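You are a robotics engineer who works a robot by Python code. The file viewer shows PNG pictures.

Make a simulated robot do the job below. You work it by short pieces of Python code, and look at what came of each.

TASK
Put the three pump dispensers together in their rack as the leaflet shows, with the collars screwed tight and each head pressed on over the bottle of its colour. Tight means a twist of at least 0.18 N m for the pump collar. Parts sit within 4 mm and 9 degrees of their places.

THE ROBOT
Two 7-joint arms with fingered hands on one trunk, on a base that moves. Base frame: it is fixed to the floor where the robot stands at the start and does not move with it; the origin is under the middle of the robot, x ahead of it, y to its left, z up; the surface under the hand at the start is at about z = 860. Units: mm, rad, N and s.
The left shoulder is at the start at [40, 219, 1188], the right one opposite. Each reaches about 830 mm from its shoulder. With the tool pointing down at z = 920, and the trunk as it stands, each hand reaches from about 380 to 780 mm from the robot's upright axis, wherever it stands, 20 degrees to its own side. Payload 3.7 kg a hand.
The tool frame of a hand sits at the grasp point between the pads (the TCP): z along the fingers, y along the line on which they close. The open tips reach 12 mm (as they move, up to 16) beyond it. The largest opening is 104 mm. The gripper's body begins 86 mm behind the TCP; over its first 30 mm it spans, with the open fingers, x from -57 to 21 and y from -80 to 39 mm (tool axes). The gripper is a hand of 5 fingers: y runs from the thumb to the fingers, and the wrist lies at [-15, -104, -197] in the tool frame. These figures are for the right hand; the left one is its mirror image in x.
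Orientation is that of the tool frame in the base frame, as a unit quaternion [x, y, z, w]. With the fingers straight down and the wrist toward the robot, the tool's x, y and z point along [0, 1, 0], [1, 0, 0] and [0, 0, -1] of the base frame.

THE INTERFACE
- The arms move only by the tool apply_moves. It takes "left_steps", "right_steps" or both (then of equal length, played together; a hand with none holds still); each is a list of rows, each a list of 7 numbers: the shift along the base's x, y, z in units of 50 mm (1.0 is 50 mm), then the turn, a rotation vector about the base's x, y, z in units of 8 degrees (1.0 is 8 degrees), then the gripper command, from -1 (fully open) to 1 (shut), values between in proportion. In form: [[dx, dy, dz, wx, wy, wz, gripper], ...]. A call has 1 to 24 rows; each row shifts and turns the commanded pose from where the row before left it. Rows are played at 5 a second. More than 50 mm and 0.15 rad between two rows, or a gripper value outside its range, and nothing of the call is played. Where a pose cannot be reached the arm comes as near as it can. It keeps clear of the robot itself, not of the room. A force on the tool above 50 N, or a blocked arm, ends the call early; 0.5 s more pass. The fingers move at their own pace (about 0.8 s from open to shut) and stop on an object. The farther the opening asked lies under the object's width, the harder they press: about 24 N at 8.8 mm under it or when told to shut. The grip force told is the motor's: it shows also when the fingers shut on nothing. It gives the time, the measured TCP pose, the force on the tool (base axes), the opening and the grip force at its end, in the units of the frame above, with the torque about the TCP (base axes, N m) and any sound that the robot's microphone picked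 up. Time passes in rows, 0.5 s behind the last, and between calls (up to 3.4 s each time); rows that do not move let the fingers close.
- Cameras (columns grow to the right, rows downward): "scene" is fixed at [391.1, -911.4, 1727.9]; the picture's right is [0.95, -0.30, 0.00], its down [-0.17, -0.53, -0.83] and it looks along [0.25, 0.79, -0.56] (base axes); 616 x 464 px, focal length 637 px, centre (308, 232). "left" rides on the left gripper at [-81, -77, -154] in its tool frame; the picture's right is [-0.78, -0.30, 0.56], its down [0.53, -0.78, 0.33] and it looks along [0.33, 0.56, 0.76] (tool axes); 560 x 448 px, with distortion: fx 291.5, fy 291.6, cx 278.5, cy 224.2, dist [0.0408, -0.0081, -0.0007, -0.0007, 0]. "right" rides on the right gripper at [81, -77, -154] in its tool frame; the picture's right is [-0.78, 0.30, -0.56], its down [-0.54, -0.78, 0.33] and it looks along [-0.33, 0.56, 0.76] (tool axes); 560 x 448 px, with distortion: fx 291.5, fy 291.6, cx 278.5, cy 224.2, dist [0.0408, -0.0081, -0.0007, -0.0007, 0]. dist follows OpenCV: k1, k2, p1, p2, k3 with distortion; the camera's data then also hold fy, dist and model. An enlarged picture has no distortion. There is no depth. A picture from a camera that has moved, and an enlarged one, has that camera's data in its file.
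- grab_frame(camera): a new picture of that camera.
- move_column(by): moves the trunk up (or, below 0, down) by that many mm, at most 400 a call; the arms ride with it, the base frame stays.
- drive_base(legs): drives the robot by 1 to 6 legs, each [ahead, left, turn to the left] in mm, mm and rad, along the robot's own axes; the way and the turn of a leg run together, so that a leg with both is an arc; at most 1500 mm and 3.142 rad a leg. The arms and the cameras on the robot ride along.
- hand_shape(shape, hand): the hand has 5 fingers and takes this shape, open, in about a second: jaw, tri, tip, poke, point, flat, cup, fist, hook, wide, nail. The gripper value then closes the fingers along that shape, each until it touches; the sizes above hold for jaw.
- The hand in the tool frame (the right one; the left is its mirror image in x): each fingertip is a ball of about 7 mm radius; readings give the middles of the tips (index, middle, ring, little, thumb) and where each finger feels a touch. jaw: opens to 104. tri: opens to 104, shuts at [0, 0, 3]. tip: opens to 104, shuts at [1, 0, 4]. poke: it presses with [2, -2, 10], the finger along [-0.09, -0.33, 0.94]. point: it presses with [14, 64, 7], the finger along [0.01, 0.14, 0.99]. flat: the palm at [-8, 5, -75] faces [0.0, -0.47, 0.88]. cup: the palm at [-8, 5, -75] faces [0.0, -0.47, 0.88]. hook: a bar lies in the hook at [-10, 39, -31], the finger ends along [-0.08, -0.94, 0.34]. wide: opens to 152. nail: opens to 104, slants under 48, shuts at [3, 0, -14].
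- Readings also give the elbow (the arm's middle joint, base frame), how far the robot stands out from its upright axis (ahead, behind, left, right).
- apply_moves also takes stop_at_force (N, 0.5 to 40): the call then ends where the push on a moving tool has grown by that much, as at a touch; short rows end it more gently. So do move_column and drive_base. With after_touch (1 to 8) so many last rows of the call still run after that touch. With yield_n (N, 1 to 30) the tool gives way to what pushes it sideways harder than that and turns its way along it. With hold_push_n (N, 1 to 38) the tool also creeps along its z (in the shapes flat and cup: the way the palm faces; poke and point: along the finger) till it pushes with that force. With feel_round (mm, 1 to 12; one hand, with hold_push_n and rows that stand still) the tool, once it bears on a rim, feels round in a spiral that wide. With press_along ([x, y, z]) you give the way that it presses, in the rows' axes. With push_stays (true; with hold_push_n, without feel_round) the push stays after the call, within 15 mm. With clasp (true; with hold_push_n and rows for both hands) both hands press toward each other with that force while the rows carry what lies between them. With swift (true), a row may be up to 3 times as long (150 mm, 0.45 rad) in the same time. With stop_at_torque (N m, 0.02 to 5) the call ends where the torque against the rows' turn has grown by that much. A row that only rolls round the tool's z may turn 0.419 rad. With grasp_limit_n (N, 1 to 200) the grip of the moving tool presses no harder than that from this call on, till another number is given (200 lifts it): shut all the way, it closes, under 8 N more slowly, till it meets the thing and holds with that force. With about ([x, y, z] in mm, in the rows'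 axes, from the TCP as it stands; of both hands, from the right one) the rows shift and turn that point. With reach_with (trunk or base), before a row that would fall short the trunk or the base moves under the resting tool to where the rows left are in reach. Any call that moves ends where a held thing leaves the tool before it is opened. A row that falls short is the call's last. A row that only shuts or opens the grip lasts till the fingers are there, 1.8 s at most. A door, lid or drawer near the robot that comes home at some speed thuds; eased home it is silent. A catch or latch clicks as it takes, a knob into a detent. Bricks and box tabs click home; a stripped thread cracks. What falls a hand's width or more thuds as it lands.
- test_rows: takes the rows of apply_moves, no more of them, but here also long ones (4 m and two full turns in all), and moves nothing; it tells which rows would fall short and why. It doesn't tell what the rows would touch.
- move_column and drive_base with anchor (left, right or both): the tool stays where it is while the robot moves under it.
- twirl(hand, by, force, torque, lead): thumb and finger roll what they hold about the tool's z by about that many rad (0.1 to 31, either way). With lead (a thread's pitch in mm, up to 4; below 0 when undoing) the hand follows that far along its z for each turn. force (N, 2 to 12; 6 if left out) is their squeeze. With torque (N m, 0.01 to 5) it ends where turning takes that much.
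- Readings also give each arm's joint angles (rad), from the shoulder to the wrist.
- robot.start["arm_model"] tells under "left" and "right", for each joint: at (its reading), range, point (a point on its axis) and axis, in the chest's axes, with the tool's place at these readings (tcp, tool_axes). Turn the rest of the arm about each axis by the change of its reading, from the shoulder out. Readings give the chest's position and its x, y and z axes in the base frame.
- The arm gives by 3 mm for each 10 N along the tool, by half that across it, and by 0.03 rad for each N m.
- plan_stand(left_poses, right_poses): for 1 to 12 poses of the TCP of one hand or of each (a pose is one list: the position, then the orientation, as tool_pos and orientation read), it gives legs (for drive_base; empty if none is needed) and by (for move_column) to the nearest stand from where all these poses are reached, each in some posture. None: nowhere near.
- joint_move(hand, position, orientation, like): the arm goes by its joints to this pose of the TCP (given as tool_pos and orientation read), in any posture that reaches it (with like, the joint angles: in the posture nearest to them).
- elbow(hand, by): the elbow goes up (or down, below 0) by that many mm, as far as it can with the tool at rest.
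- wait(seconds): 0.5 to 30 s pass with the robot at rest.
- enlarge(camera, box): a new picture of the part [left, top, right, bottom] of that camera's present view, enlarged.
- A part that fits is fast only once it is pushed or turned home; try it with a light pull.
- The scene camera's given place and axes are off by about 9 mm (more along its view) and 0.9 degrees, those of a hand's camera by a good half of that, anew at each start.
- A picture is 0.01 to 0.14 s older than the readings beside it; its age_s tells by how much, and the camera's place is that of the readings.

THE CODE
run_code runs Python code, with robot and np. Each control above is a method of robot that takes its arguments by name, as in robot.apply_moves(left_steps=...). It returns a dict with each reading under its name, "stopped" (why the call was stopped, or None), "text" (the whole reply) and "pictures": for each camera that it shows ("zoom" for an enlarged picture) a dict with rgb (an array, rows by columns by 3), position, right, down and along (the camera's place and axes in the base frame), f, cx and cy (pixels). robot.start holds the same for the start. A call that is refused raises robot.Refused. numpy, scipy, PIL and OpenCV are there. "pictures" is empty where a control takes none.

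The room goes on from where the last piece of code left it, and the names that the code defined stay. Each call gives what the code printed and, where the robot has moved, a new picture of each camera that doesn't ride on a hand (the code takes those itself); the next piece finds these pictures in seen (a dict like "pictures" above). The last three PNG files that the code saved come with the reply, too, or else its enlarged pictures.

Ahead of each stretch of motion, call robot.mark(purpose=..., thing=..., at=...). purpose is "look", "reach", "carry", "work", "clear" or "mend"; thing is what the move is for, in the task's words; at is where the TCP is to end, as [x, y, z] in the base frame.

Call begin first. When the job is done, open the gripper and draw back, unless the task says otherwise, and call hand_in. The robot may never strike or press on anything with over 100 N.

Request:
begin()

```text
The code runs in /workdir/runs/start0.
time: 0.0
left_tool_pos: [481.1, 209.3, 1174.3]
left_orientation: [0.708, 0.706, -0.001, -0.001]
left_contact_force: [-0.3, 0.0, 0.0]
left_moment: [0.0, 0.01, -0.03]
left_finger_gap: 103.6
left_gripper_force: 0.1
left_shape: jaw
left_fingertips: [[-5.7, 57.9, 3.1], [10.4, 58.7, 3.2], [28.0, 60.2, 0.4], [43.2, 56.6, -18.6], [0.3, -58.1, 1.8]]
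left_joint angles: [1.58, 0.815, -0.922, 1.929, 1.216, -1.847, 0.922]
left_elbow: [265.4, 439.5, 1204.5]
right_tool_pos: [529.7, -178.2, 1128.5]
right_orientation: [0.707, 0.707, -0.001, -0.001]
right_contact_force: [0.5, -0.8, -1.6]
right_moment: [-0.01, 0.01, 0.01]
right_finger_gap: 103.6
right_gripper_force: 0.1
right_shape: jaw
right_fingertips: [[6.7, 58.2, 3.4], [-10.9, 59.1, 3.3], [-27.7, 59.4, -0.4], [-43.4, 57.5, -19.7], [0.1, -59.5, 1.8]]
right_joint angles: [1.398, 0.648, -0.852, 1.813, -2.161, 1.827, -2.29]
right_elbow: [301.1, -400.1, 1153.7]
trunk travel left (down, up): [-425.0, 46.0]
robot x, y, heading: [-1.1, 1.6, -0.004]
stands out: [606.0, 326.0, 517.0, 476.0]
chest position: [3.4, 0.0, 1187.6]
chest axes: [[1.0, 0.0, -0.0026], [0.0, 1.0, -0.0002], [0.0026, 0.0002, 1.0]]
at 0 s; pictures: scene
```

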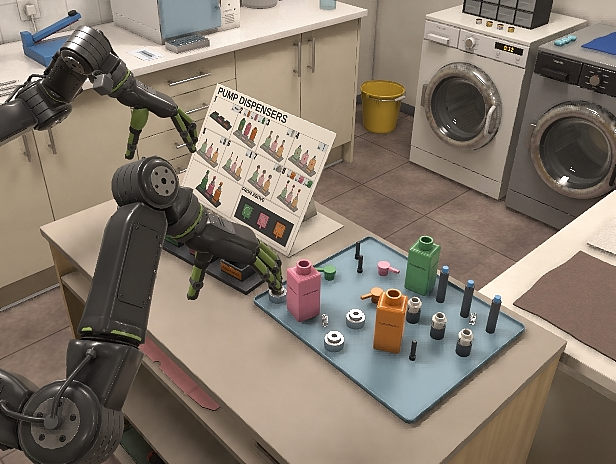

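```python
from PIL import Image
import numpy as np, cv2
print(robot.start.keys())
print(robot.start['arm_model'])
def save(p,name):
    Image.fromarray(p['rgb']).save(name)
r=robot.enlarge(camera='scene',box=[180,75,345,260]); 
print(r['pictures'].keys(), r['pictures']['zoom']['rgb'].shape)
save(r['pictures']['zoom'],'leaf.png')
L=robot.grab_frame(camera='left'); R=robot.grab_frame(camera='right')
save(L['pictures']['left'],'l.png'); save(R['pictures']['right'],'r.png')
print({k:v for k,v in L['pictures']['left'].items() if k!='rgb'})
```

```text
dict_keys(['stopped', 'text', 'time', 'left_tool_pos', 'left_orientation', 'left_contact_force', 'left_moment', 'left_finger_gap', 'left_gripper_force', 'left_shape', 'left_fingertips', 'left_joint angles', 'left_elbow', 'right_tool_pos', 'right_orientation', 'right_contact_force', 'right_moment', 'right_finger_gap', 'right_gripper_force', 'right_shape', 'right_fingertips', 'right_joint angles', 'right_elbow', 'trunk travel left (down, up)', 'robot x, y, heading', 'stands out', 'chest position', 'chest axes', 'pictures', 'arm_model'])
{'left': {'at': [1.57882, 0.81577, -0.92188, 1.92929, 1.21667, -1.84726, 0.92206], 'range': [[-1.15192, 2.96706], [-0.40143, 2.56563], [-2.56563, 2.56563], [0.03491, 2.51327], [-2.86234, 2.86234], [-2.00713, 2.00713], [-3.00197, 3.00197]], 'point': [[36.9, 150.4, 0.7], [36.9, 218.9, 0.7], [102.1, 288.2, 1.4], [265.7, 439.0, 15.3], [310.4, 376.9, 73.0], [369.5, 224.2, 186.3], [402.8, 224.2, 142.5]], 'axis': [[0.0, -1.0, -0.0002], [-0.0107, -0.0002, 0.9999], [-0.6853, -0.7283, -0.0075], [0.4486, -0.4139, -0.7921], [-0.2968, 0.767, -0.5689], [-0.6352, -0.6034, -0.4821], [-0.6049, 0.0006, 0.7963]], 'slides': [False, False, False, False, False, False, False], 'tcp': [474.7, 209.1, -10.5], 'tool_axes':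 [[0.0012, 1.0, 0.0001], [1.0, -0.0012, 0.0039], [0.0039, 0.0001, -1.0]]}, 'right': {'at': [1.39749, 0.64839, -0.85224, 1.81427, -2.16019, 1.82684, -2.28987], 'range': [[-1.15192, 2.96706], [-0.40143, 2.56563], [-2.56563, 2.56563], [0.03491, 2.51327], [-2.86234, 2.86234], [-2.00713, 2.00713], [-3.00197, 3.00197]], 'point': [[36.9, -150.9, 0.7], [36.9, -219.4, 0.6], [111.6, -276.9, -12.3], [297.2, -398.9, -30.9], [348.3, -339.6, 24.2], [418.8, -194.7, 141.2], [452.1, -194.7, 97.4]], 'axis': [[0.0, -1.0, -0.0002], [-0.1699, 0.0002, -0.9855], [0.7855, -0.6039, -0.1356], [-0.2639, -0.5249, 0.8092], [0.354, 0.7277, 0.5874], [-0.5992, 0.6587, -0.455], [0.605, 0.0004, -0.7962]], 'slides': [False, False, False, False, False, False, False], 'tcp': [524.1, -179.6, -55.6], 'tool_axes': [[-0.0002, 1.0, 0.0004], [1.0, 0.0002, 0.004], [0.004, 0.0004, -1.0]]}}
dict_keys(['zoom']) (464, 616, 3)
{'position': array([ 404.9,  130.4, 1328.2]), 'right': array([-0.2982, -0.7754, -0.5565]), 'down': array([-0.7763,  0.5363, -0.3313]), 'along': array([ 0.5553,  0.3332, -0.7619]), 'f': 291.5, 'cx': 278.5, 'cy': 224.2, 'fy': 291.6, 'dist': array([ 0.0408, -0.0081, -0.0007, -0.0007,  0.    ]), 'model': 'radial', 'age_s': 0.027}
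at 0 s; pictures: leaf.png, l.png, r.png
```

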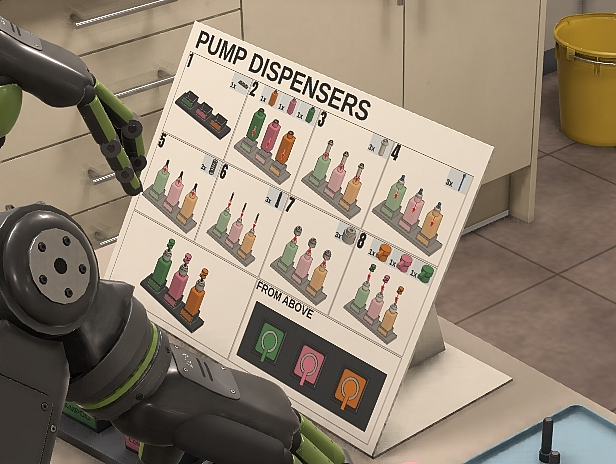

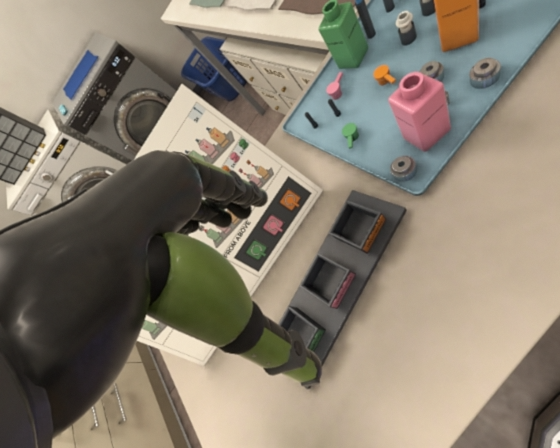

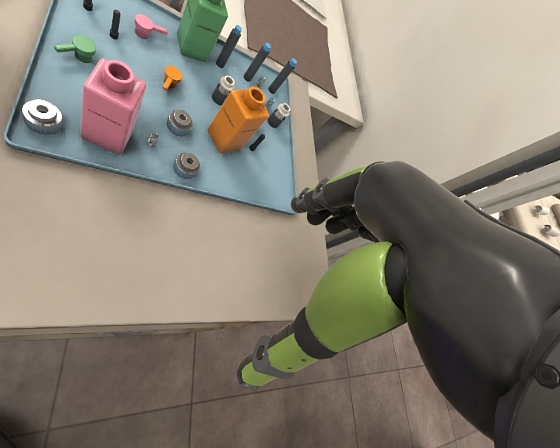

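```python
def zoom(cam,box,name=None):
    r=robot.enlarge(camera=cam,box=box); p=r['pictures']['zoom']
    if name: save(p,name)
    return p
zoom('scene',[198,95,278,155],'a.png');zoom('scene',[255,115,335,175],'b.png');zoom('scene',[185,125,265,185],'c.png')
```

```text
at 0 s; pictures: a.png, b.png, c.png
```

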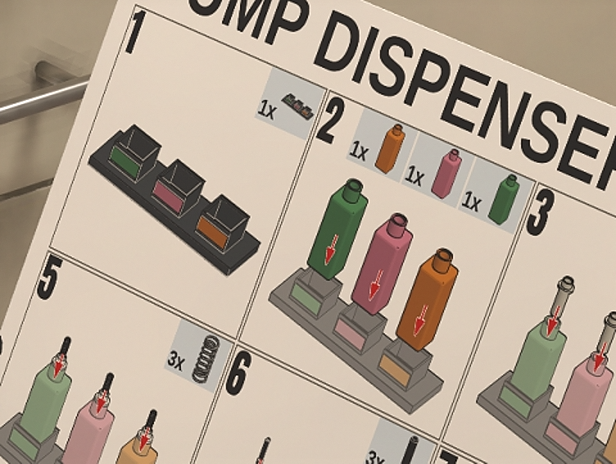

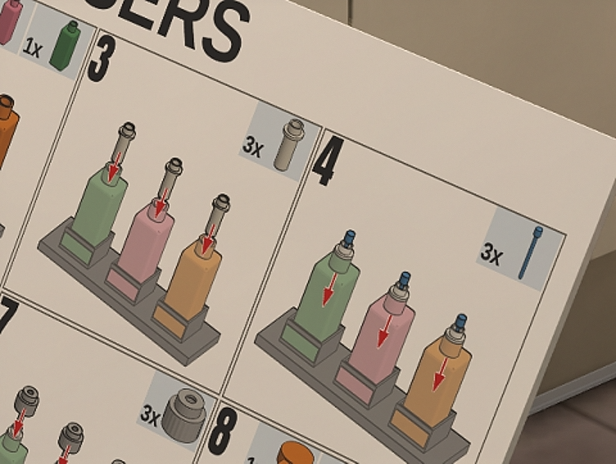

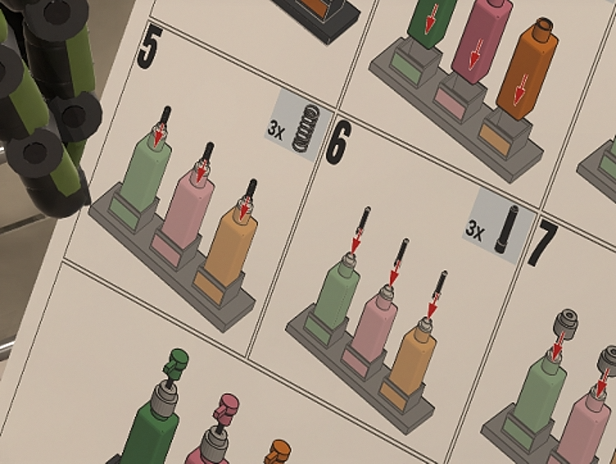

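```python
zoom('scene',[242,150,322,210],'a.png');zoom('scene',[175,160,295,250],'b.png');zoom('scene',[250,215,530,425],'c.png')
```

```text
at 0 s; pictures: a.png, b.png, c.png
```

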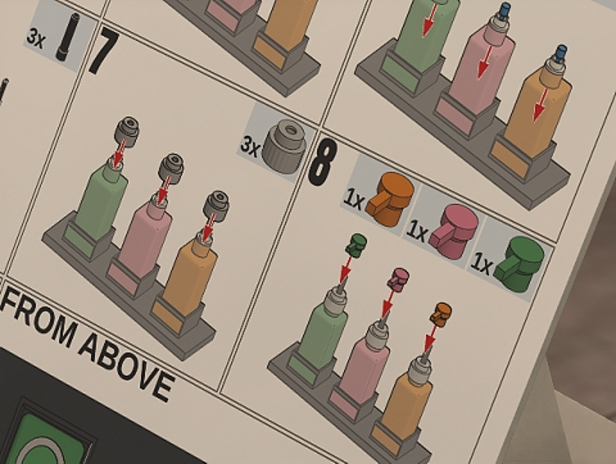

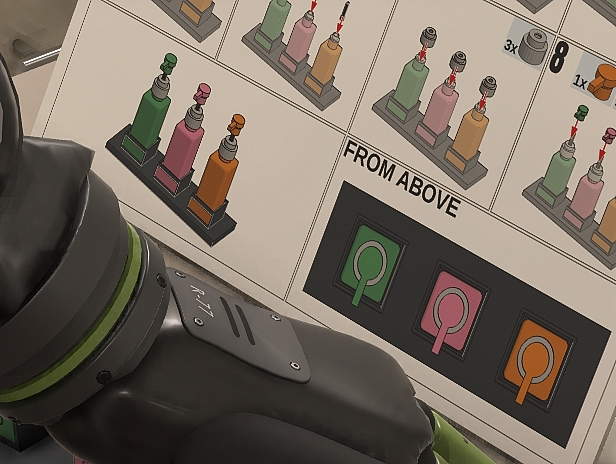

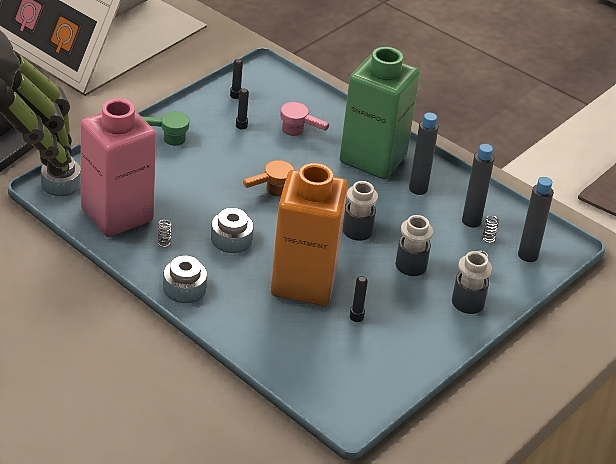

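```python
zoom('scene',[400,255,510,365],'a.png');zoom('scene',[300,230,410,312],'b.png');zoom('scene',[310,285,425,370],'c.png')
```

```text
at 0 s; pictures: a.png, b.png, c.png
```

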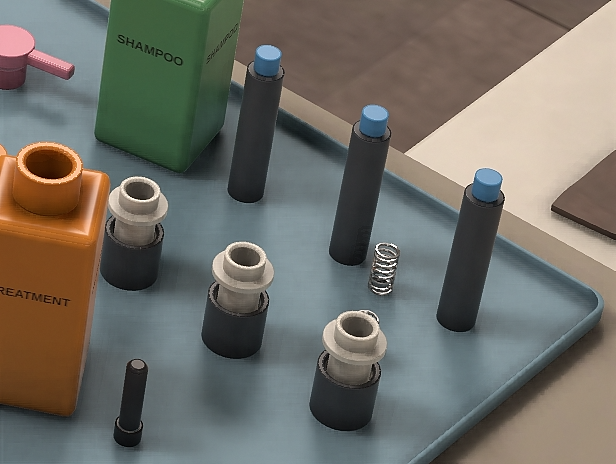

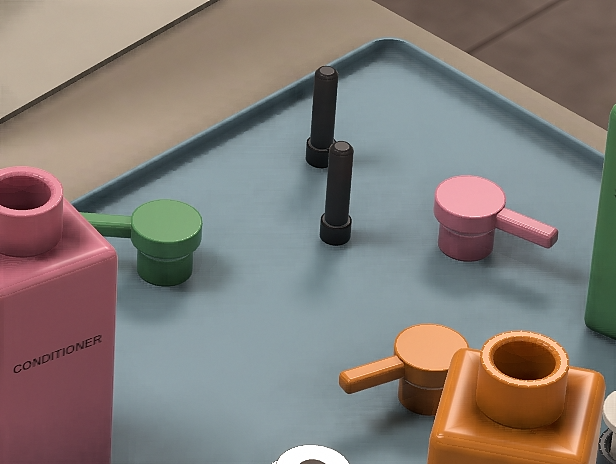

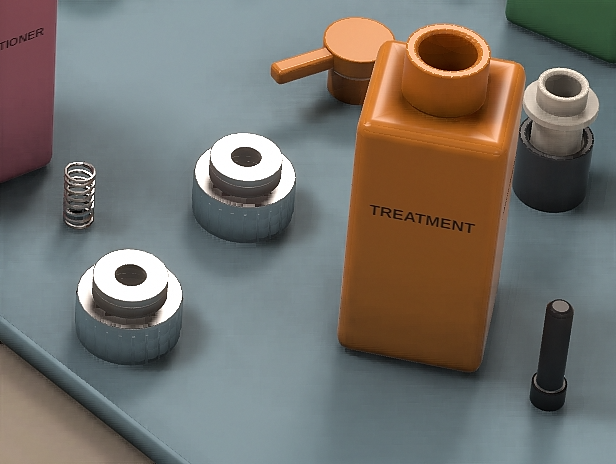

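```python
zoom('right',[0,0,170,150],'a.png');zoom('right',[140,0,320,190],'b.png');zoom('left',[250,170,430,380],'c.png')
```

```text
at 0 s; pictures: a.png, b.png, c.png
```

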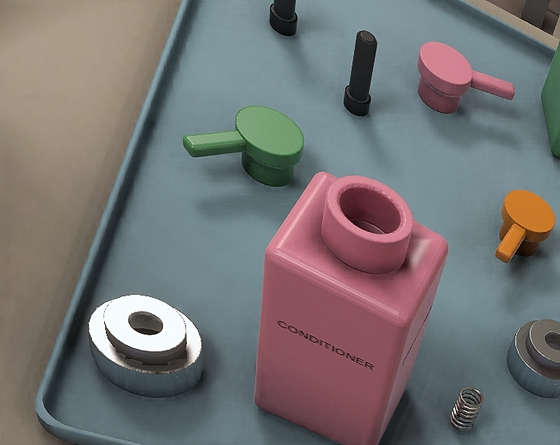

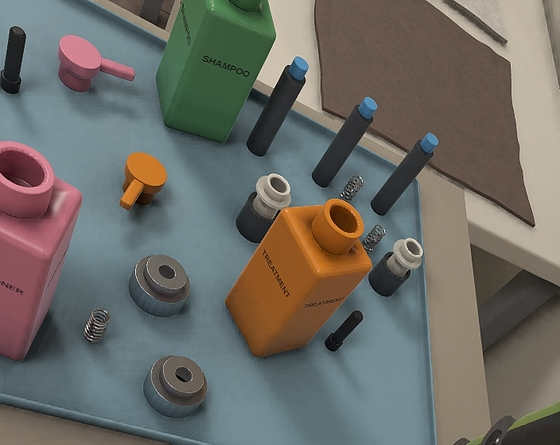

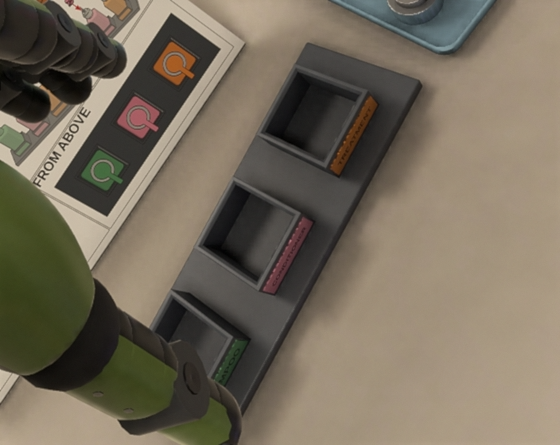

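```python
def meta(p): return {k:v for k,v in p.items() if k!='rgb'}
a=zoom('left',[270,0,420,190],'a.png');b=zoom('left',[370,0,530,150],'b.png');c=zoom('scene',[150,215,310,335],'c.png')
print(meta(a),a['rgb'].shape);print(meta(b));print(meta(c)); print(meta(robot.start['pictures']['scene'])); print(meta(R['pictures']['right']))
print(R['text'])
```

```text
{'position': array([ 404.9,  130.4, 1328.2]), 'right': array([-0.2982, -0.7754, -0.5565]), 'down': array([-0.7763,  0.5363, -0.3313]), 'along': array([ 0.5553,  0.3332, -0.7619]), 'f': 700.2, 'cx': 121.6, 'cy': 526.6, 'age_s': 0.027} (445, 560, 3)
{'position': array([ 404.9,  130.4, 1328.2]), 'right': array([-0.2982, -0.7754, -0.5565]), 'down': array([-0.7763,  0.5363, -0.3313]), 'along': array([ 0.5553,  0.3332, -0.7619]), 'f': 885.6, 'cx': -228.8, 'cy': 664.6, 'age_s': 0.027}
{'position': array([ 391.1, -911.4, 1727.9]), 'right': array([ 0.9529, -0.3033,  0.    ]), 'down': array([-0.1696, -0.5327, -0.8291]), 'along': array([ 0.2515,  0.79  , -0.5591]), 'f': 2454.0, 'cx': 608.3, 'cy': 66.4, 'age_s': 0.044}
{'position': array([ 391.1, -911.4, 1727.9]), 'right': array([ 0.9529, -0.3033,  0.    ]), 'down': array([-0.1696, -0.5327, -0.8291]), 'along': array([ 0.2515,  0.79  , -0.5591]), 'f': 637.4, 'cx': 308.0, 'cy': 232.0, 'age_s': 0.044}
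{'position': array([ 452.1,  -98.8, 1283.4]), 'right': array([ 0.2975, -0.7759,  0.5562]), 'down': array([-0.7767, -0.5355, -0.3314]), 'along': array([ 0.5551, -0.3334, -0.762 ]), 'f': 291.5, 'cx': 278.5, 'cy': 224.2, 'fy': 291.6, 'dist': array([ 0.0408, -0.0081, -0.0007, -0.0007,  0.    ]), 'model': 'radial', 'age_s': 0.029}
taken
at 0 s; pictures: a.png, b.png, c.png
```

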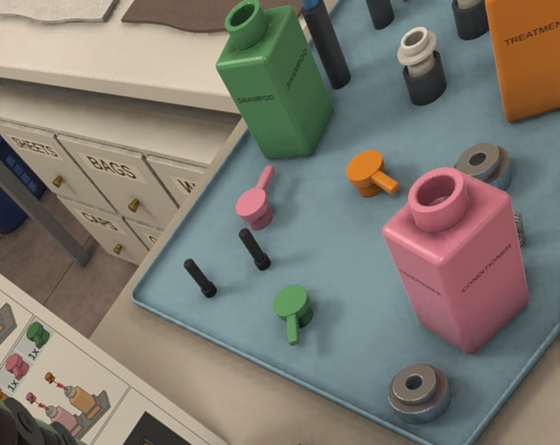

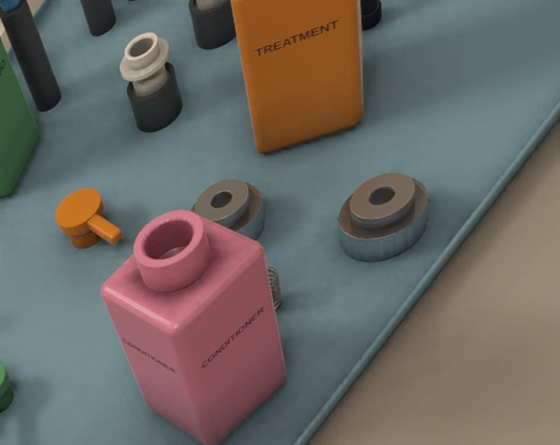

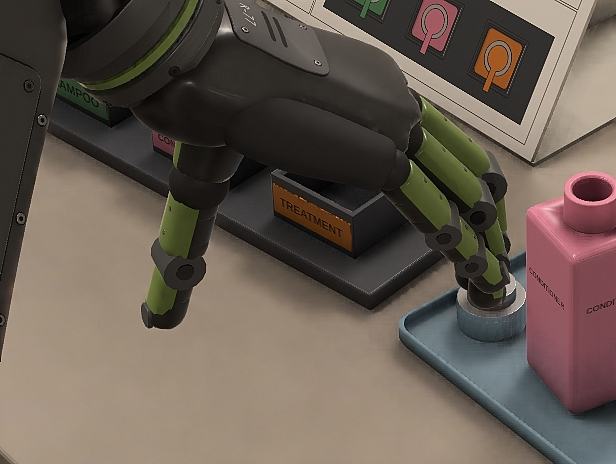

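```python
lib = r'''
import numpy as np, cv2
from PIL import Image, ImageDraw
from scipy.spatial.transform import Rotation as Rot
from scipy.optimize import least_squares
np.set_printoptions(precision=2,suppress=True,linewidth=150)
CAL={'scene':np.zeros(6),'left':np.zeros(6),'right':np.zeros(6)}  # dpos (cam axes, mm), drot (cam axes, rad)
def camRT(p,cal=None):
    c=CAL[p['cam']] if cal is None else cal[p['cam']]
    A=np.array([p['right'],p['down'],p['along']]).T
    u,s,vt=np.linalg.svd(A);A=u@vt
    return A@Rot.from_rotvec(c[3:]).as_matrix(), np.array(p['position'])+A@c[:3]
def norm_xy(p,uv):
    uv=np.array(uv,float)
    if 'dist' in p:
        K=np.array([[p['f'],0,p['cx']],[0,p.get('fy',p['f']),p['cy']],[0,0,1]])
        return cv2.undistortPoints(uv.reshape(-1,1,2),K,np.array(p['dist'])).reshape(uv.shape)
    return (uv-[p['cx'],p['cy']])/p['f']
def ray(p,uv,cal=None):
    A,t=camRT(p,cal); n=norm_xy(p,uv); d=A@np.array([n[0],n[1],1.]); return t,d/np.linalg.norm(d)
def proj(p,X,cal=None):
    A,t=camRT(p,cal); X=np.array(X,float); Y=(X.reshape(-1,3)-t)@A
    if 'dist' in p:
        K=np.array([[p['f'],0,p['cx']],[0,p.get('fy',p['f']),p['cy']],[0,0,1]])
        uv=cv2.projectPoints(Y,np.zeros(3),np.zeros(3),K,np.array(p['dist']))[0].reshape(-1,2)
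    else: uv=Y[:,:2]/Y[:,2:]*p['f']+[p['cx'],p['cy']]
    return uv.reshape(X.shape[:-1]+(2,))
def onz(p,uv,z):
    t,d=ray(p,uv); return t+d*(z-t[2])/d[2]
def tri(obs,cal=None):
    M=np.zeros((3,3));b=np.zeros(3)
    for p,uv in obs:
        t,d=ray(p,uv,cal);P=np.eye(3)-np.outer(d,d);M+=P;b+=P@t
    return np.linalg.solve(M,b)
def save(p,name): Image.fromarray(p['rgb'] if isinstance(p,dict) else p).save(name)
def zoom(cam,box,name=None):
    p=dict(robot.enlarge(camera=cam,box=[int(round(b)) for b in box])['pictures']['zoom']);p['cam']=cam
    if name: save(p,name)
    return p
def grab(cam,name=None):
    p=dict(robot.grab_frame(camera=cam)['pictures'][cam]);p['cam']=cam
    if name: save(p,name)
    return p
def zat(cam,X,half,name=None,full=None):
    full=full or grab(cam); u,v=proj(full,X);H,W=full['rgb'].shape[:2]
    hw=half;hh=half*H/W
    u=np.clip(u,hw,W-hw);v=np.clip(v,hh,H-hh)
    return zoom(cam,[u-hw,v-hh,u+hw,v+hh],name)
'''
open('lib.py','w').write(lib); exec(lib)
S0=grab('scene');L0=grab('left');R0=grab('right')
sA=zoom('scene',[400,255,510,365]);sB=zoom('scene',[300,230,410,312]);sC=zoom('scene',[310,285,425,370]);sD=zoom('scene',[250,215,530,425]);sE=zoom('scene',[150,215,310,335])
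rA=zoom('right',[0,0,170,150]);rB=zoom('right',[140,0,320,190])
lA=zoom('left',[270,0,420,190]);lB=zoom('left',[370,0,530,150]);lC=zoom('left',[250,170,430,380])
OBS=[]
def add(p,**k):
    for n,uv in k.items(): OBS.append((n,p,np.array(uv,float)))
add(sA,t1=(268,53),t2=(375,113),t3=(488,177),b1=(140,188),b2=(246,254),b3=(357,323),on=(49,161),s3=(137,365),sp2=(386,248))
add(sB,s1=(326,72),s2=(341,147),ph=(470,193),gh=(167,217),oh=(432,343),on=(524,356),pn=(24,187))
add(sC,cB=(246,157),cC=(130,275),on=(447,49),sp1=(80,168),s3=(560,306),b1=(564,82))
add(sD,gn=(388,55))
add(rA,pn=(369,206),gh=(270,130),ph=(446,63),s2=(366,36),cA=(145,323),oh=(529,211),sp1=(471,394))
add(rB,t1=(301,63),t2=(369,103),t3=(430,139),b1=(275,185),b3=(410,248),on=(343,215),cB=(166,272),cC=(184,375),s3=(357,315),oh=(146,171),ph=(80,52),sp2=(356,181))
add(lA,gn=(242,15),pn=(437,188),b1=(416,38),oh=(366,166),ph=(252,205),gh=(292,302),s1=(190,263),s2=(245,232),cA=(414,383),cB=(478,159))
add(lB,pn=(170,237),cB=(222,200),cC=(382,195),oh=(79,208),b1=(141,46))
def BA(OBS,extra=None,verbose=True):
    names=sorted({n for n,_,_ in OBS if len({(p['cam'],tuple(p['position'])) for m,p,_ in OBS if m==n})>1})
    X0=np.array([tri([(p,uv) for m,p,uv in OBS if m==n]) for n in names])
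    cams=['scene','left','right']
    sig={'scene':[5,5,8,.009,.009,.009],'left':[3,3,4,.005,.005,.005],'right':[3,3,4,.005,.005,.005]}
    use=[(names.index(n),p,uv) for n,p,uv in OBS if n in names]
    def f(x):
        cal={c:x[6*i:6*i+6] for i,c in enumerate(cams)};X=x[18:].reshape(-1,3)
        r=[x[6*i:6*i+6]/sig[c] for i,c in enumerate(cams)]
        for i,p,uv in use:
            f0=637.4 if p['cam']=='scene' else 291.5
            r.append((proj(p,X[i],cal)-uv)/p['f']*f0/0.35)
        if extra: r.append(np.array(extra(dict(zip(names,X)))))
        return np.concatenate(r)
    x0=np.r_[np.concatenate([CAL[c] for c in cams]),X0.ravel()]
    s=least_squares(f,x0,loss='soft_l1',x_scale=np.r_[np.tile([1,1,1,.002,.002,.002],3),np.ones(X0.size)])
    for i,c in enumerate(cams): CAL[c]=s.x[6*i:6*i+6]
    P=dict(zip(names,s.x[18:].reshape(-1,3)))
    if verbose:
        for c in cams: print(c,CAL[c][:3],np.degrees(CAL[c][3:]))
        for n in names: print(n,P[n],[ (p['cam'][0],round(float(np.linalg.norm(proj(p,P[n])-uv)),1)) for m,p,uv in OBS if m==n])
    return P
P=BA(OBS)
```

```text
scene [ 3.68 -2.19 -0.97] [ 0.07  1.23 -0.36]
left [ 2.03  0.29 -0.83] [-0.03  0.2   0.22]
right [-1.15 -0.64 -0.96] [ 0.16 -0.09  0.07]
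b1 [914.39 -66.18 923.13] [('s', 0.5), ('s', 1.4), ('r', 3.8), ('l', 1.5), ('l', 0.8)]
b3 [ 965.78 -176.21  920.65] [('s', 1.6), ('r', 1.0)]
cA [677.61  80.47 893.6 ] [('r', 0.1), ('l', 0.1)]
cB [800.62 -41.87 897.12] [('s', 1.2), ('r', 0.1), ('l', 0.4), ('l', 0.2)]
cC [738.2  -88.16 896.89] [('s', 1.9), ('r', 0.9), ('l', 0.7)]
gh [801.65 111.48 895.97] [('s', 2.0), ('r', 0.8), ('l', 1.7)]
gn [975.65  23.46 995.77] [('s', 0.4), ('l', 0.3)]
oh [868.13  10.06 896.03] [('s', 3.1), ('r', 0.5), ('r', 1.7), ('l', 0.7), ('l', 0.5)]
on [ 839.07 -112.93  994.88] [('s', 0.3), ('s', 0.4), ('s', 1.5), ('r', 1.1)]
ph [920.32  91.2  895.94] [('s', 1.8), ('r', 0.7), ('r', 0.1), ('l', 2.0)]
pn [711.42  20.52 995.33] [('s', 2.6), ('r', 0.5), ('l', 0.3), ('l', 0.3)]
s1 [886.43 159.46 916.37] [('s', 1.2), ('l', 0.4)]
s2 [872.39 110.48 917.02] [('s', 2.4), ('r', 0.6), ('l', 0.5)]
s3 [ 865.05 -164.97  915.2 ] [('s', 0.5), ('s', 0.7), ('r', 0.0)]
sp1 [740.53 -28.52 896.45] [('s', 1.5), ('r', 0.6)]
sp2 [1023.4  -111.6   895.33] [('s', 1.0), ('r', 0.6)]
t1 [996.33 -29.77 958.23] [('s', 1.0), ('r', 0.4)]
t2 [1022.15  -85.09  957.25] [('s', 0.6), ('r', 0.3)]
t3 [1047.34 -141.    956.72] [('s', 0.3), ('r', 0.2)]
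at 0 s; pictures: 030_zoom.png, 031_zoom.png, 032_zoom.png
```

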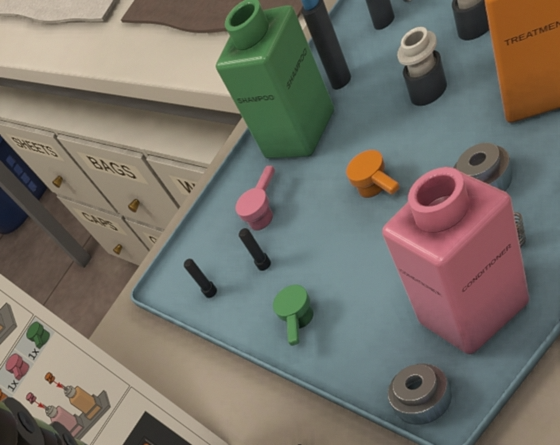

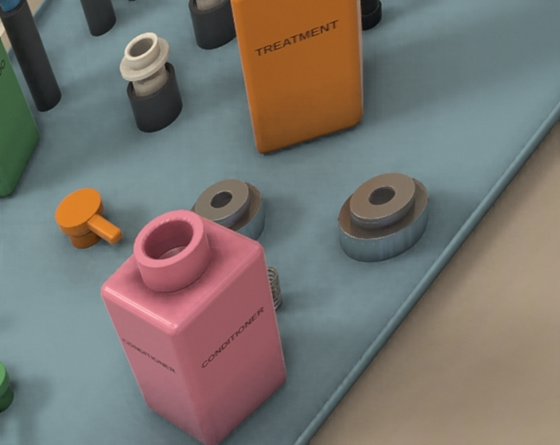

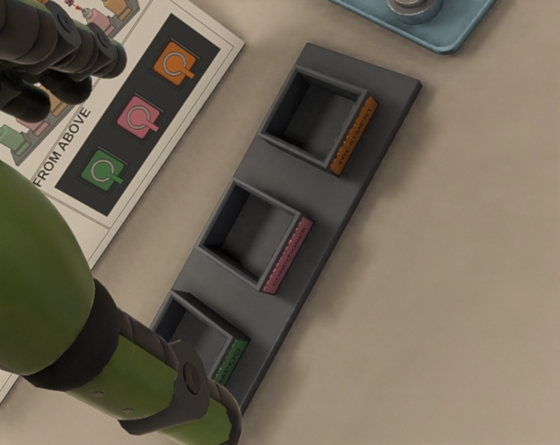

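```python
print('table corners',[onz(S0,uv,860) for uv in [(40,228),(258,437),(567,343),(329,209)]])
print('table R', [onz(R0,uv,860) for uv in [(0,324),(200,322),(330,319),(318,170)]])
print('table L', [onz(L0,uv,860) for uv in [(560,292),(440,448)]])
print('tray',[onz(sD,uv,870) for uv in [(4,192),(350,460),(606,250),(263,46)]])
print('rack plate',[onz(lC,uv,872) for uv in [(308,43),(421,81),(240,410)]])
print('rack plate scene',[onz(sE,uv,872) for uv in [(368,293)]])
# rack orange pocket corners
print(tri([(lC,(421,81)),(sE,(368,293))]), tri([(lC,(366,91)),(sE,(353,211))]), tri([(lC,(328,163)),(sE,(272,173))]))
for z in (900,905):
  print(z,[onz(lC,uv,z) for uv in [(299,64),(367,91),(328,165),(260,131)]],[onz(lC,uv,z) for uv in [(233,178),(301,212),(260,285),(197,244)]],[onz(lC,uv,z) for uv in [(174,289),(239,333)]])
print('leaflet', tri([(lC,(243,44)),(sE,(532,165))]))
for n,uv in [('gh base',(167,272)),('s2 base',(336,236)),('ph base',(466,247)),('s1 base',(321,158))]:
    print(n,[onz(sB,uv,z) for z in (865,870)])
zoom('left',[320,180,420,280],'a.png');zoom('left',[270,240,370,390],'b.png');zoom('scene',[200,245,280,305],'c.png')
```

```text
table corners [array([199.53, 518.62, 860.  ]), array([ 547.64, -240.92,  860.  ]), array([1181.76, -208.56,  860.  ]), array([904.94, 395.96, 860.  ])]
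table R [array([459.11, -33.04, 860.  ]), array([ 542.49, -222.23,  860.  ]), array([ 648.09, -448.6 ,  860.  ]), array([ 953.92, -325.33,  860.  ])]
table L [array([435.84,  34.43, 860.  ]), array([335.91, 241.46, 860.  ])]
tray [array([620.41,  84.53, 870.  ]), array([ 793.88, -299.28,  870.  ]), array([1119.91, -155.98,  870.  ]), array([951.22, 239.13, 870.  ])]
rack plate [array([701.85, 166.44, 872.  ]), array([618.25, 112.22, 872.  ]), array([469.24, 344.57, 872.  ])]
rack plate scene [array([616.16, 120.81, 872.  ])]
[614.6  112.44 879.1 ] [615.73 146.94 909.77] [581.86 194.75 910.28]
900 [array([671.85, 178.42, 900.  ]), array([620.44, 146.82, 900.  ]), array([586.54, 197.41, 900.  ]), array([640.05, 230.66, 900.  ])] [array([617.6 , 266.99, 900.  ]), array([565.98, 230.76, 900.  ]), array([533.81, 281.8 , 900.  ]), array([585.33, 316.36, 900.  ])] [array([562.83, 348.57, 900.  ]), array([510.83, 310.91, 900.  ])]
905 [array([668.72, 177.84, 905.  ]), array([617.91, 146.6 , 905.  ]), array([584.4, 196.6, 905. ]), array([637.28, 229.46, 905.  ])] [array([615.1 , 265.37, 905.  ]), array([564.09, 229.57, 905.  ]), array([532.29, 280.01, 905.  ]), array([583.2 , 314.17, 905.  ])] [array([560.96, 346.  , 905.  ]), array([509.57, 308.78, 905.  ])]
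leaflet [740.58 215.11 868.1 ]
gh base [array([804.96, 117.2 , 865.  ]), array([802.59, 111.25, 870.  ])]
s2 base [array([877.36, 119.04, 865.  ]), array([874.57, 113.08, 870.  ])]
ph base [array([924.09,  97.08, 865.  ]), array([921.03,  91.25, 870.  ])]
s1 base [array([891.52, 169.65, 865.  ]), array([888.65, 163.4 , 870.  ])]
at 0 s; pictures: a.png, b.png, c.png
```

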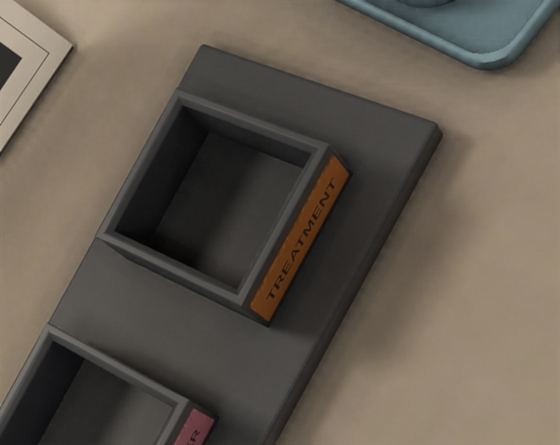

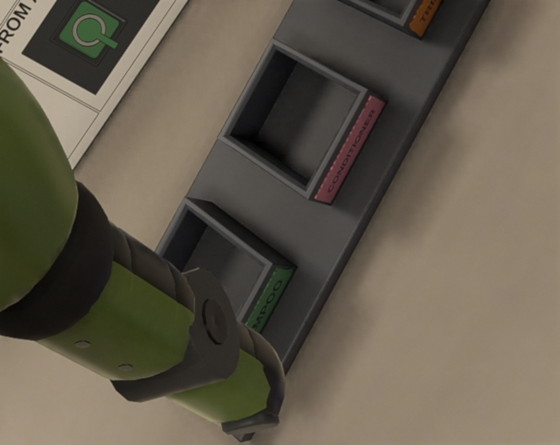

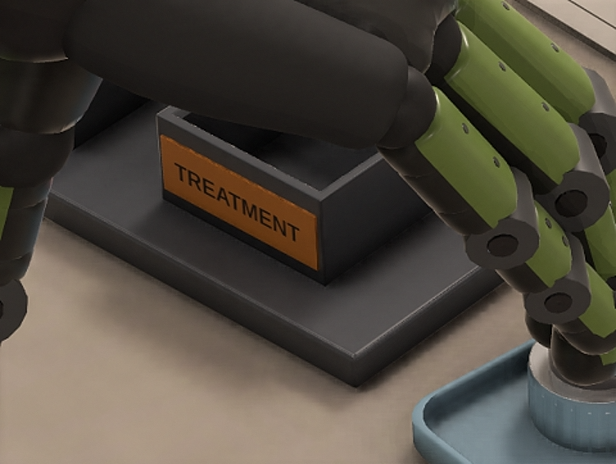

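```python
def Rdown(yaw_deg):
    # tool pointing down, tool y (thumb->fingers) at this heading
    R0_=np.array([[0,1,0],[1,0,0],[0,0,-1.]]).T
    return Rot.from_euler('z',yaw_deg,degrees=True)*Rot.from_matrix(R0_)
def pose(p,R): return [float(x) for x in p]+[float(x) for x in R.as_quat()]
tests={
 'far tube':[pose([1047,-141,955],Rdown(24))],
 'tubes':[pose([1047,-141,955],Rdown(24)),pose([996,-30,1060],Rdown(24)),pose([1023,-112,890],Rdown(24))],
 'green':[pose([976,23,985],Rdown(24))],
 'green+rack':[pose([976,23,985],Rdown(24)),pose([522,354,1000],Rdown(70))],
 'all':[pose([1047,-141,955],Rdown(10)),pose([976,23,985],Rdown(24)),pose([522,354,1000],Rdown(70)),pose([625,188,1000],Rdown(60))],
}
for k,v in tests.items():
    try:
        r=robot.plan_stand(right_poses=v); print(k,{a:b for a,b in r.items() if a not in('pictures',)})
    except robot.Refused as e: print(k,e)
t,d=ray(L0,(535,430));print([onz(L0,(535,430),z) for z in (0,100,200,300,400)])
zoom('left',[440,340,560,448],'a.png');zoom('scene',[0,250,280,464],'b.png')
```

```text
far tube {'stopped': None, 'text': 'legs: [[300.0, -375.0, 0.0], [0.0, 0.0, 1.571]]\nby: 0.0', 'legs': [[300.0, -375.0, 0.0], [0.0, 0.0, 1.571]], 'by': 0.0}
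tubes {'stopped': None, 'text': 'legs: [[300.0, -375.0, 0.0], [0.0, 0.0, 1.571]]\nby: 0.0', 'legs': [[300.0, -375.0, 0.0], [0.0, 0.0, 1.571]], 'by': 0.0}
green {'stopped': None, 'text': 'legs: [[225.0, -225.0, 0.0], [0.0, 0.0, 1.571]]\nby: 0.0', 'legs': [[225.0, -225.0, 0.0], [0.0, 0.0, 1.571]], 'by': 0.0}
green+rack {'stopped': None, 'text': 'legs: [[150.0, -75.0, 0.0], [0.0, 0.0, 1.047]]\nby: 0.0', 'legs': [[150.0, -75.0, 0.0], [0.0, 0.0, 1.047]], 'by': 0.0}
all {'stopped': None, 'text': 'legs: [[225.0, -225.0, 0.0], [0.0, 0.0, 1.571]]\nby: 0.0', 'legs': [[225.0, -225.0, 0.0], [0.0, 0.0, 1.571]], 'by': 0.0}
[array([191.49, 164.88,   0.  ]), array([207.47, 162.15, 100.  ]), array([223.44, 159.43, 200.  ]), array([239.42, 156.7 , 300.  ]), array([255.4 , 153.98, 400.  ])]
at 0 s; pictures: scene, a.png, b.png
```

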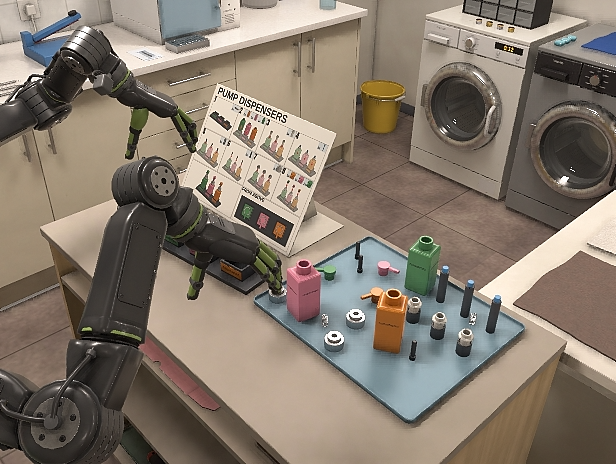

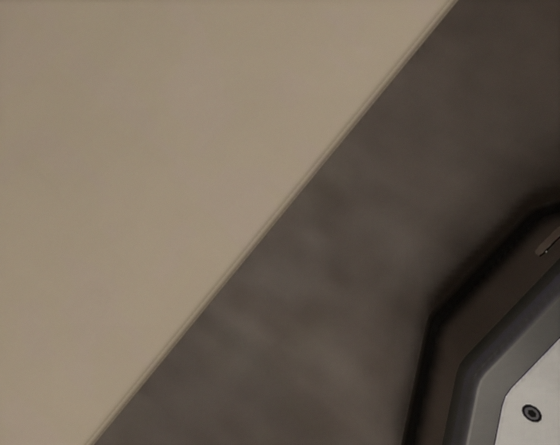

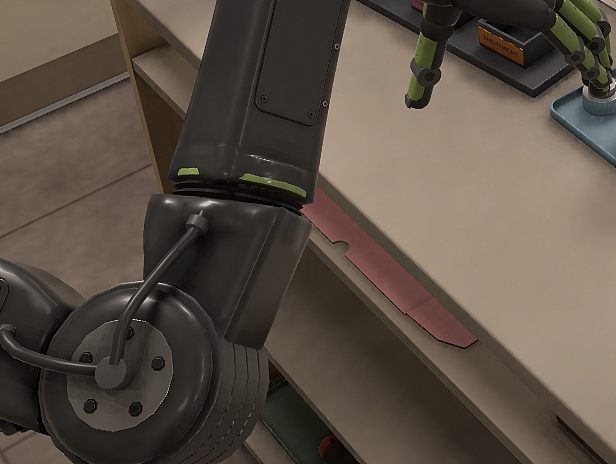

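```python
lb=zoom('left',[440,340,560,448])
for z in (50,150,250,350): print(z,[onz(lb,uv,z)[:2] for uv in [(405,445),(428,312),(540,203)]])
lib2=r'''
AM=robot.start['arm_model']
def fk(hand,q,full=False):
    m=AM[hand];Rm=np.eye(3);t=np.zeros(3);pts=[];axs=[]
    for i in range(7):
        a=np.array(m['axis'][i]);a=a/np.linalg.norm(a);p=np.array(m['point'][i])
        pts.append(Rm@p+t);axs.append(Rm@a)
        Ri=Rot.from_rotvec(a*(q[i]-m['at'][i])).as_matrix()
        t=t+Rm@(p-Ri@p);Rm=Rm@Ri
    T=Rm@np.array(m['tcp'])+t;A=Rm@np.array(m['tool_axes']).T
    return (T,A,np.array(pts),np.array(axs)) if full else (T,A)
def ik(hand,p,R,q0,chest=(0,0,1187.6),head=0.,it=80,w=0.02):
    # p,R in the base frame; chest position and heading (rad)
    Rz=Rot.from_euler('z',head).as_matrix();pt=Rz.T@(np.array(p,float)-chest);At=Rz.T@R.as_matrix()
    rg=np.array(AM[hand]['range']);q=np.array(q0,float);mid=rg.mean(1);half=(rg[:,1]-rg[:,0])/2
    for k in range(it):
        T,A,pts,axs=fk(hand,q,True)
        e=np.r_[(pt-T)/300,Rot.from_matrix(At@A.T).as_rotvec()]
        J=np.vstack([np.cross(axs,T-pts).T/300,axs.T])
        Jp=J.T@np.linalg.inv(J@J.T+1e-3*np.eye(6))
        g=-((q-mid)/half)**7*0.3
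        dq=Jp@e+((np.eye(7)-np.linalg.pinv(J)@J)@g if k<it-10 else 0)
        n=np.abs(dq).max()
        if n>.25:dq*=.25/n
        q=np.clip(q+dq,rg[:,0]+.02,rg[:,1]-.02)
    T,A,pts,axs=fk(hand,q,True)
    return q,np.linalg.norm(pt-T),np.degrees(np.linalg.norm(Rot.from_matrix(At@A.T).as_rotvec())),np.minimum(q-rg[:,0],rg[:,1]-q).min(),Rz@pts[3]+chest
'''
open('lib2.py','w').write(lib2);exec(lib2)
qR=robot.start['right_joint angles'];qL=robot.start['left_joint angles']
T,A,pts,axs=fk('right',qR,True);print(T,pts,np.linalg.norm(pts[5]-pts[3]),np.linalg.norm(pts[3]-pts[1]))
U=np.array([np.cos(np.radians(24)),np.sin(np.radians(24)),0]);V=np.array([-U[1],U[0],0])
for n,p in P.items(): print(n,round(p@U),round(p@V),round(p[2]))
```

```text
50 [array([163.28, 210.22]), array([228.26, 147.24]), array([266.66,  43.83])]
150 [array([182.09, 203.84]), array([241.98, 145.79]), array([277.38,  50.47])]
250 [array([200.9 , 197.46]), array([255.71, 144.34]), array([288.1 ,  57.12])]
350 [array([219.71, 191.08]), array([269.43, 142.89]), array([298.82,  63.76])]
[ 524.43 -179.78  -55.3 ] [[  36.9  -150.9     0.7 ]
 [  36.9  -219.4     0.6 ]
 [ 111.63 -276.87  -12.27]
 [ 297.28 -398.8   -30.78]
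 [ 348.42 -339.57   24.36]
 [ 419.02 -194.78  141.44]
 [ 452.34 -194.82   97.66]] 293.4324609448251 317.75555119979026
b1 808 -432 923
b3 811 -554 921
cA 652 -202 894
cB 714 -364 897
cC 639 -381 897
gh 778 -224 896
gn 901 -375 996
oh 797 -344 896
on 721 -444 995
ph 878 -291 896
pn 658 -271 995
s1 875 -215 916
s2 842 -254 917
s3 723 -503 915
sp1 665 -327 896
sp2 890 -518 895
t1 898 -432 958
t2 899 -493 957
t3 899 -555 957
at 0 s; pictures: 044_zoom.png
```

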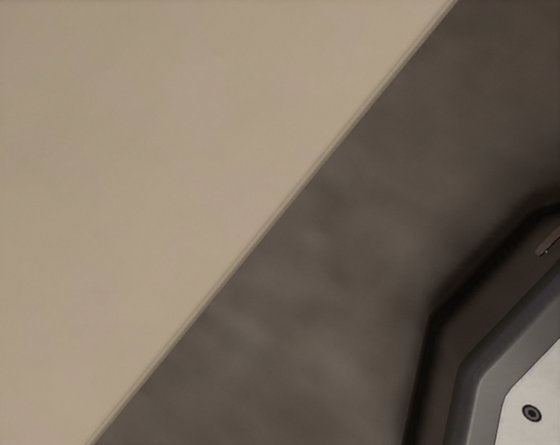

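```python
def hd(p,a,b,z):
    A=onz(p,a,z);B=onz(p,b,z);d=B-A;return round(np.degrees(np.arctan2(d[1],d[0])),1),round(np.linalg.norm(d),1)
print('orange',hd(sC,(345,348),(478,372),871),hd(lB,(262,152),(360,125),871),hd(rB,(227,310),(256,355),871),hd(rB,(262,357),(309,344),871))
print('pink',hd(rA,(257,406),(352,444),871),hd(lB,(215,442),(286,384),871),hd(lB,(147,407),(200,442),871),hd(sD,(84,216),(107,236),871),hd(sD,(112,236),(153,222),871))
print('green',hd(sA,(97,140),(180,169),871),hd(sA,(190,168),(222,133),871),hd(rB,(166,126),(222,141),871),hd(lA,(268,157),(310,156),871))
print('nozzles g',hd(rA,(270,130),(188,141),895),hd(lA,(292,302),(293,339),895),'p',hd(sB,(470,193),(553,232),895),hd(rA,(446,63),(512,87),895),'o',hd(sB,(432,343),(343,376),895),hd(rA,(529,211),(503,254),895),hd(lB,(79,208),(118,233),895))
def wid(p,a,b,X):
    A,t=camRT(p);dist=np.linalg.norm(np.array(X)-t);d1=ray(p,a)[1];d2=ray(p,b)[1];return round(np.arccos(d1@d2)*dist,1)
print('neck',wid(sC,(406,49),(489,49),P['on']),'bore',wid(sC,(418,49),(478,49),P['on']))
print('collar',wid(sC,(77,305),(183,305),P['cC']),'ring',wid(sC,(93,275),(168,275),P['cC']),'hole',wid(sC,(115,275),(146,275),P['cC']))
print('stem',wid(sC,(543,320),(572,322),P['s3']),'piston',wid(sC,(531,388),(567,390),P['s3']))
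print('spring',wid(sC,(64,190),(96,190),P['sp1']))
print('body top',wid(sA,(336,323),(380,323),P['b3']),'bore',wid(sA,(341,323),(375,323),P['b3']),'flange',wid(sA,(323,340),(387,343),P['b3']),'barrel',wid(sA,(329,368),(372,372),P['b3']))
print('tube head',wid(sA,(474,178),(502,180),P['t3']),'holder',wid(sA,(465,200),(504,203),P['t3']))
print('head',wid(sB,(434,193),(506,193),P['ph']),'skirt',wid(sB,(438,243),(493,246),P['ph']))
zat('scene',P['b2'] if 'b2' in P else onz(sA,(246,254),921),22,'a.png',S0);zat('scene',P['cC']-[0,0,10],22,'b.png',S0);zoom('scene',[296,140,336,170],'c.png')
```

```text
orange (np.float64(-32.1), np.float64(47.3)) (np.float64(-126.8), np.float64(47.8)) (np.float64(-118.5), np.float64(39.5)) (np.float64(-32.0), np.float64(47.4))
pink (np.float64(-75.2), np.float64(39.6)) (np.float64(-82.5), np.float64(43.5)) (np.float64(-168.2), np.float64(40.3)) (np.float64(-69.8), np.float64(34.5)) (np.float64(9.3), np.float64(42.4))
green (np.float64(-48.2), np.float64(44.8)) (np.float64(35.3), np.float64(35.2)) (np.float64(-50.2), np.float64(46.8)) (np.float64(-144.6), np.float64(44.6))
nozzles g (np.float64(157.9), np.float64(37.6)) (np.float64(154.2), np.float64(34.4)) p (np.float64(-57.9), np.float64(38.4)) (np.float64(-54.7), np.float64(35.9)) o (np.float64(-168.6), np.float64(39.6)) (np.float64(-171.5), np.float64(38.9)) (np.float64(-172.3), np.float64(38.0))
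neck 27.9 bore 20.2
collar 37.3 ring 26.4 hole 10.9
stem 9.8 piston 12.1
spring 11.7
body top 18.8 bore 14.5 flange 27.3 barrel 18.4
tube head 12.1 holder 16.9
head 27.9 skirt 21.4
at 0 s; pictures: a.png, b.png, c.png
```

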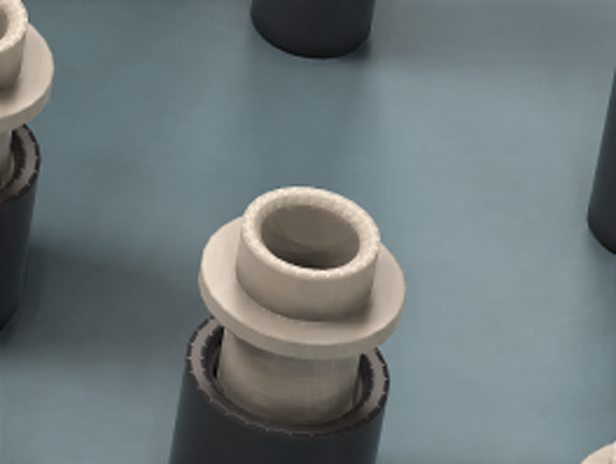

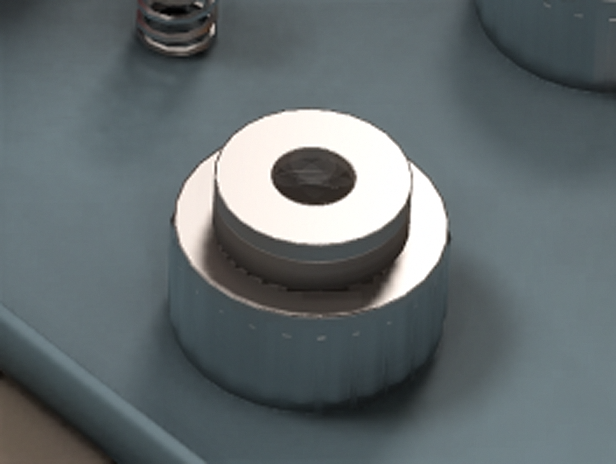

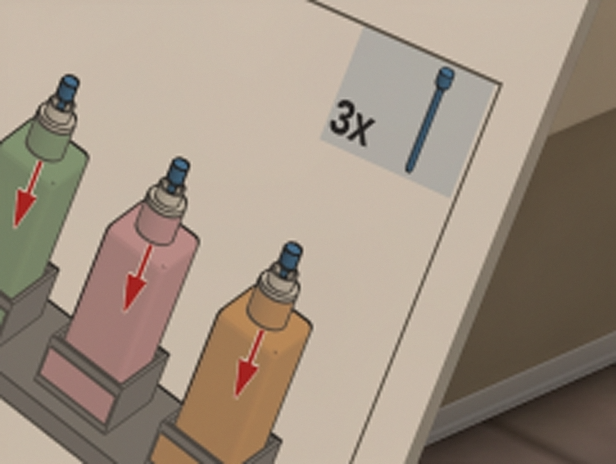

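```python
def uv2(u,v,z=0): return u*U+v*V+np.array([0,0,z])
targets={'t3':(1047,-141,955),'t3up':(1047,-141,1050),'sp2':(1023,-112,890),'s1':(886,159,905),'cC':(738,-88,885),'cA':(678,80,885),'gn':(976,23,965),'G':(522,354,1110),'O':(625,188,1110),'Gl':(522,354,975)}
import time
t0=time.time()
for (u0,v0,th) in [(105,-150,30),(105,-200,40),(105,-250,40),(105,-250,55),(105,-300,55),(105,-320,66)]:
    b=uv2(u0,v0,1187.6);h=np.radians(24+th)
    print('stand',u0,v0,th,b)
    for n,p in targets.items():
        s=''
        for yaw in range(-45,151,15):
            q,e,ea,m,el=ik('right',p,Rdown(yaw),qR,b,h,it=30)
            s+=('#' if m>.2 else '+') if (e<2 and ea<1) else '.'
        print('  ',n.ljust(5),s)
print(list(range(-45,151,15)),time.time()-t0)
```

```text
stand 105 -150 30 [ 156.93  -94.32 1187.6 ]
   t3    .###..........
   t3up  .###..........
   sp2   ####+.........
   s1    .######.......
   cC    +#######......
   cA    #########.....
   gn    #####+........
   G     ..+#######....
   O     ++#######+....
   Gl    .+########....
stand 105 -200 40 [ 177.27 -140.   1187.6 ]
   t3    #####.........
   t3up  ####+.........
   sp2   #####.........
   s1    #######.......
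   cC    +###+####.....
   cA    ++#######.....
   gn    ######........
   G     ..+#######....
   O     +++######+....
   Gl    .+########....
stand 105 -250 40 [ 197.61 -185.68 1187.6 ]
   t3    #####.........
   t3up  #####.........
   sp2   #####+........
   s1    .######+......
   cC    ++##++###.....
   cA    +########+....
   gn    ######+.......
   G     ...+######....
   O     ++########....
   Gl    ...#######....
stand 105 -250 55 [ 197.61 -185.68 1187.6 ]
   t3    #####.........
   t3up  #####.........
   sp2   #####+........
   s1    #######+......
   cC    #++++++###....
   cA    +++#######....
   gn    ######+.......
   G     ..++######+...
   O     ++++++####....
   Gl    .++#######+...
stand 105 -300 55 [ 217.94 -231.36 1187.6 ]
   t3    #####+........
   t3up  #####+........
   sp2   ######........
   s1    ########......
   cC    +#+++++###....
   cA    +++#######....
   gn    #######.......
   G     ...+######+...
   O     ++++######....
   Gl    ..+#######+...
stand 105 -320 66 [ 226.08 -249.63 1187.6 ]
   t3    #####+........
   t3up  #####+........
   sp2   ######........
   s1    ########......
   cC    #+++++++##....
   cA    ++++######....
   gn    #######.......
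   G     ..++######+...
   O     .++++++###+...
   Gl    .++#######+...
[-45, -30, -15, 0, 15, 30, 45, 60, 75, 90, 105, 120, 135, 150] 13.70810341835022
at 0 s; pictures: none, as the robot has not moved
```

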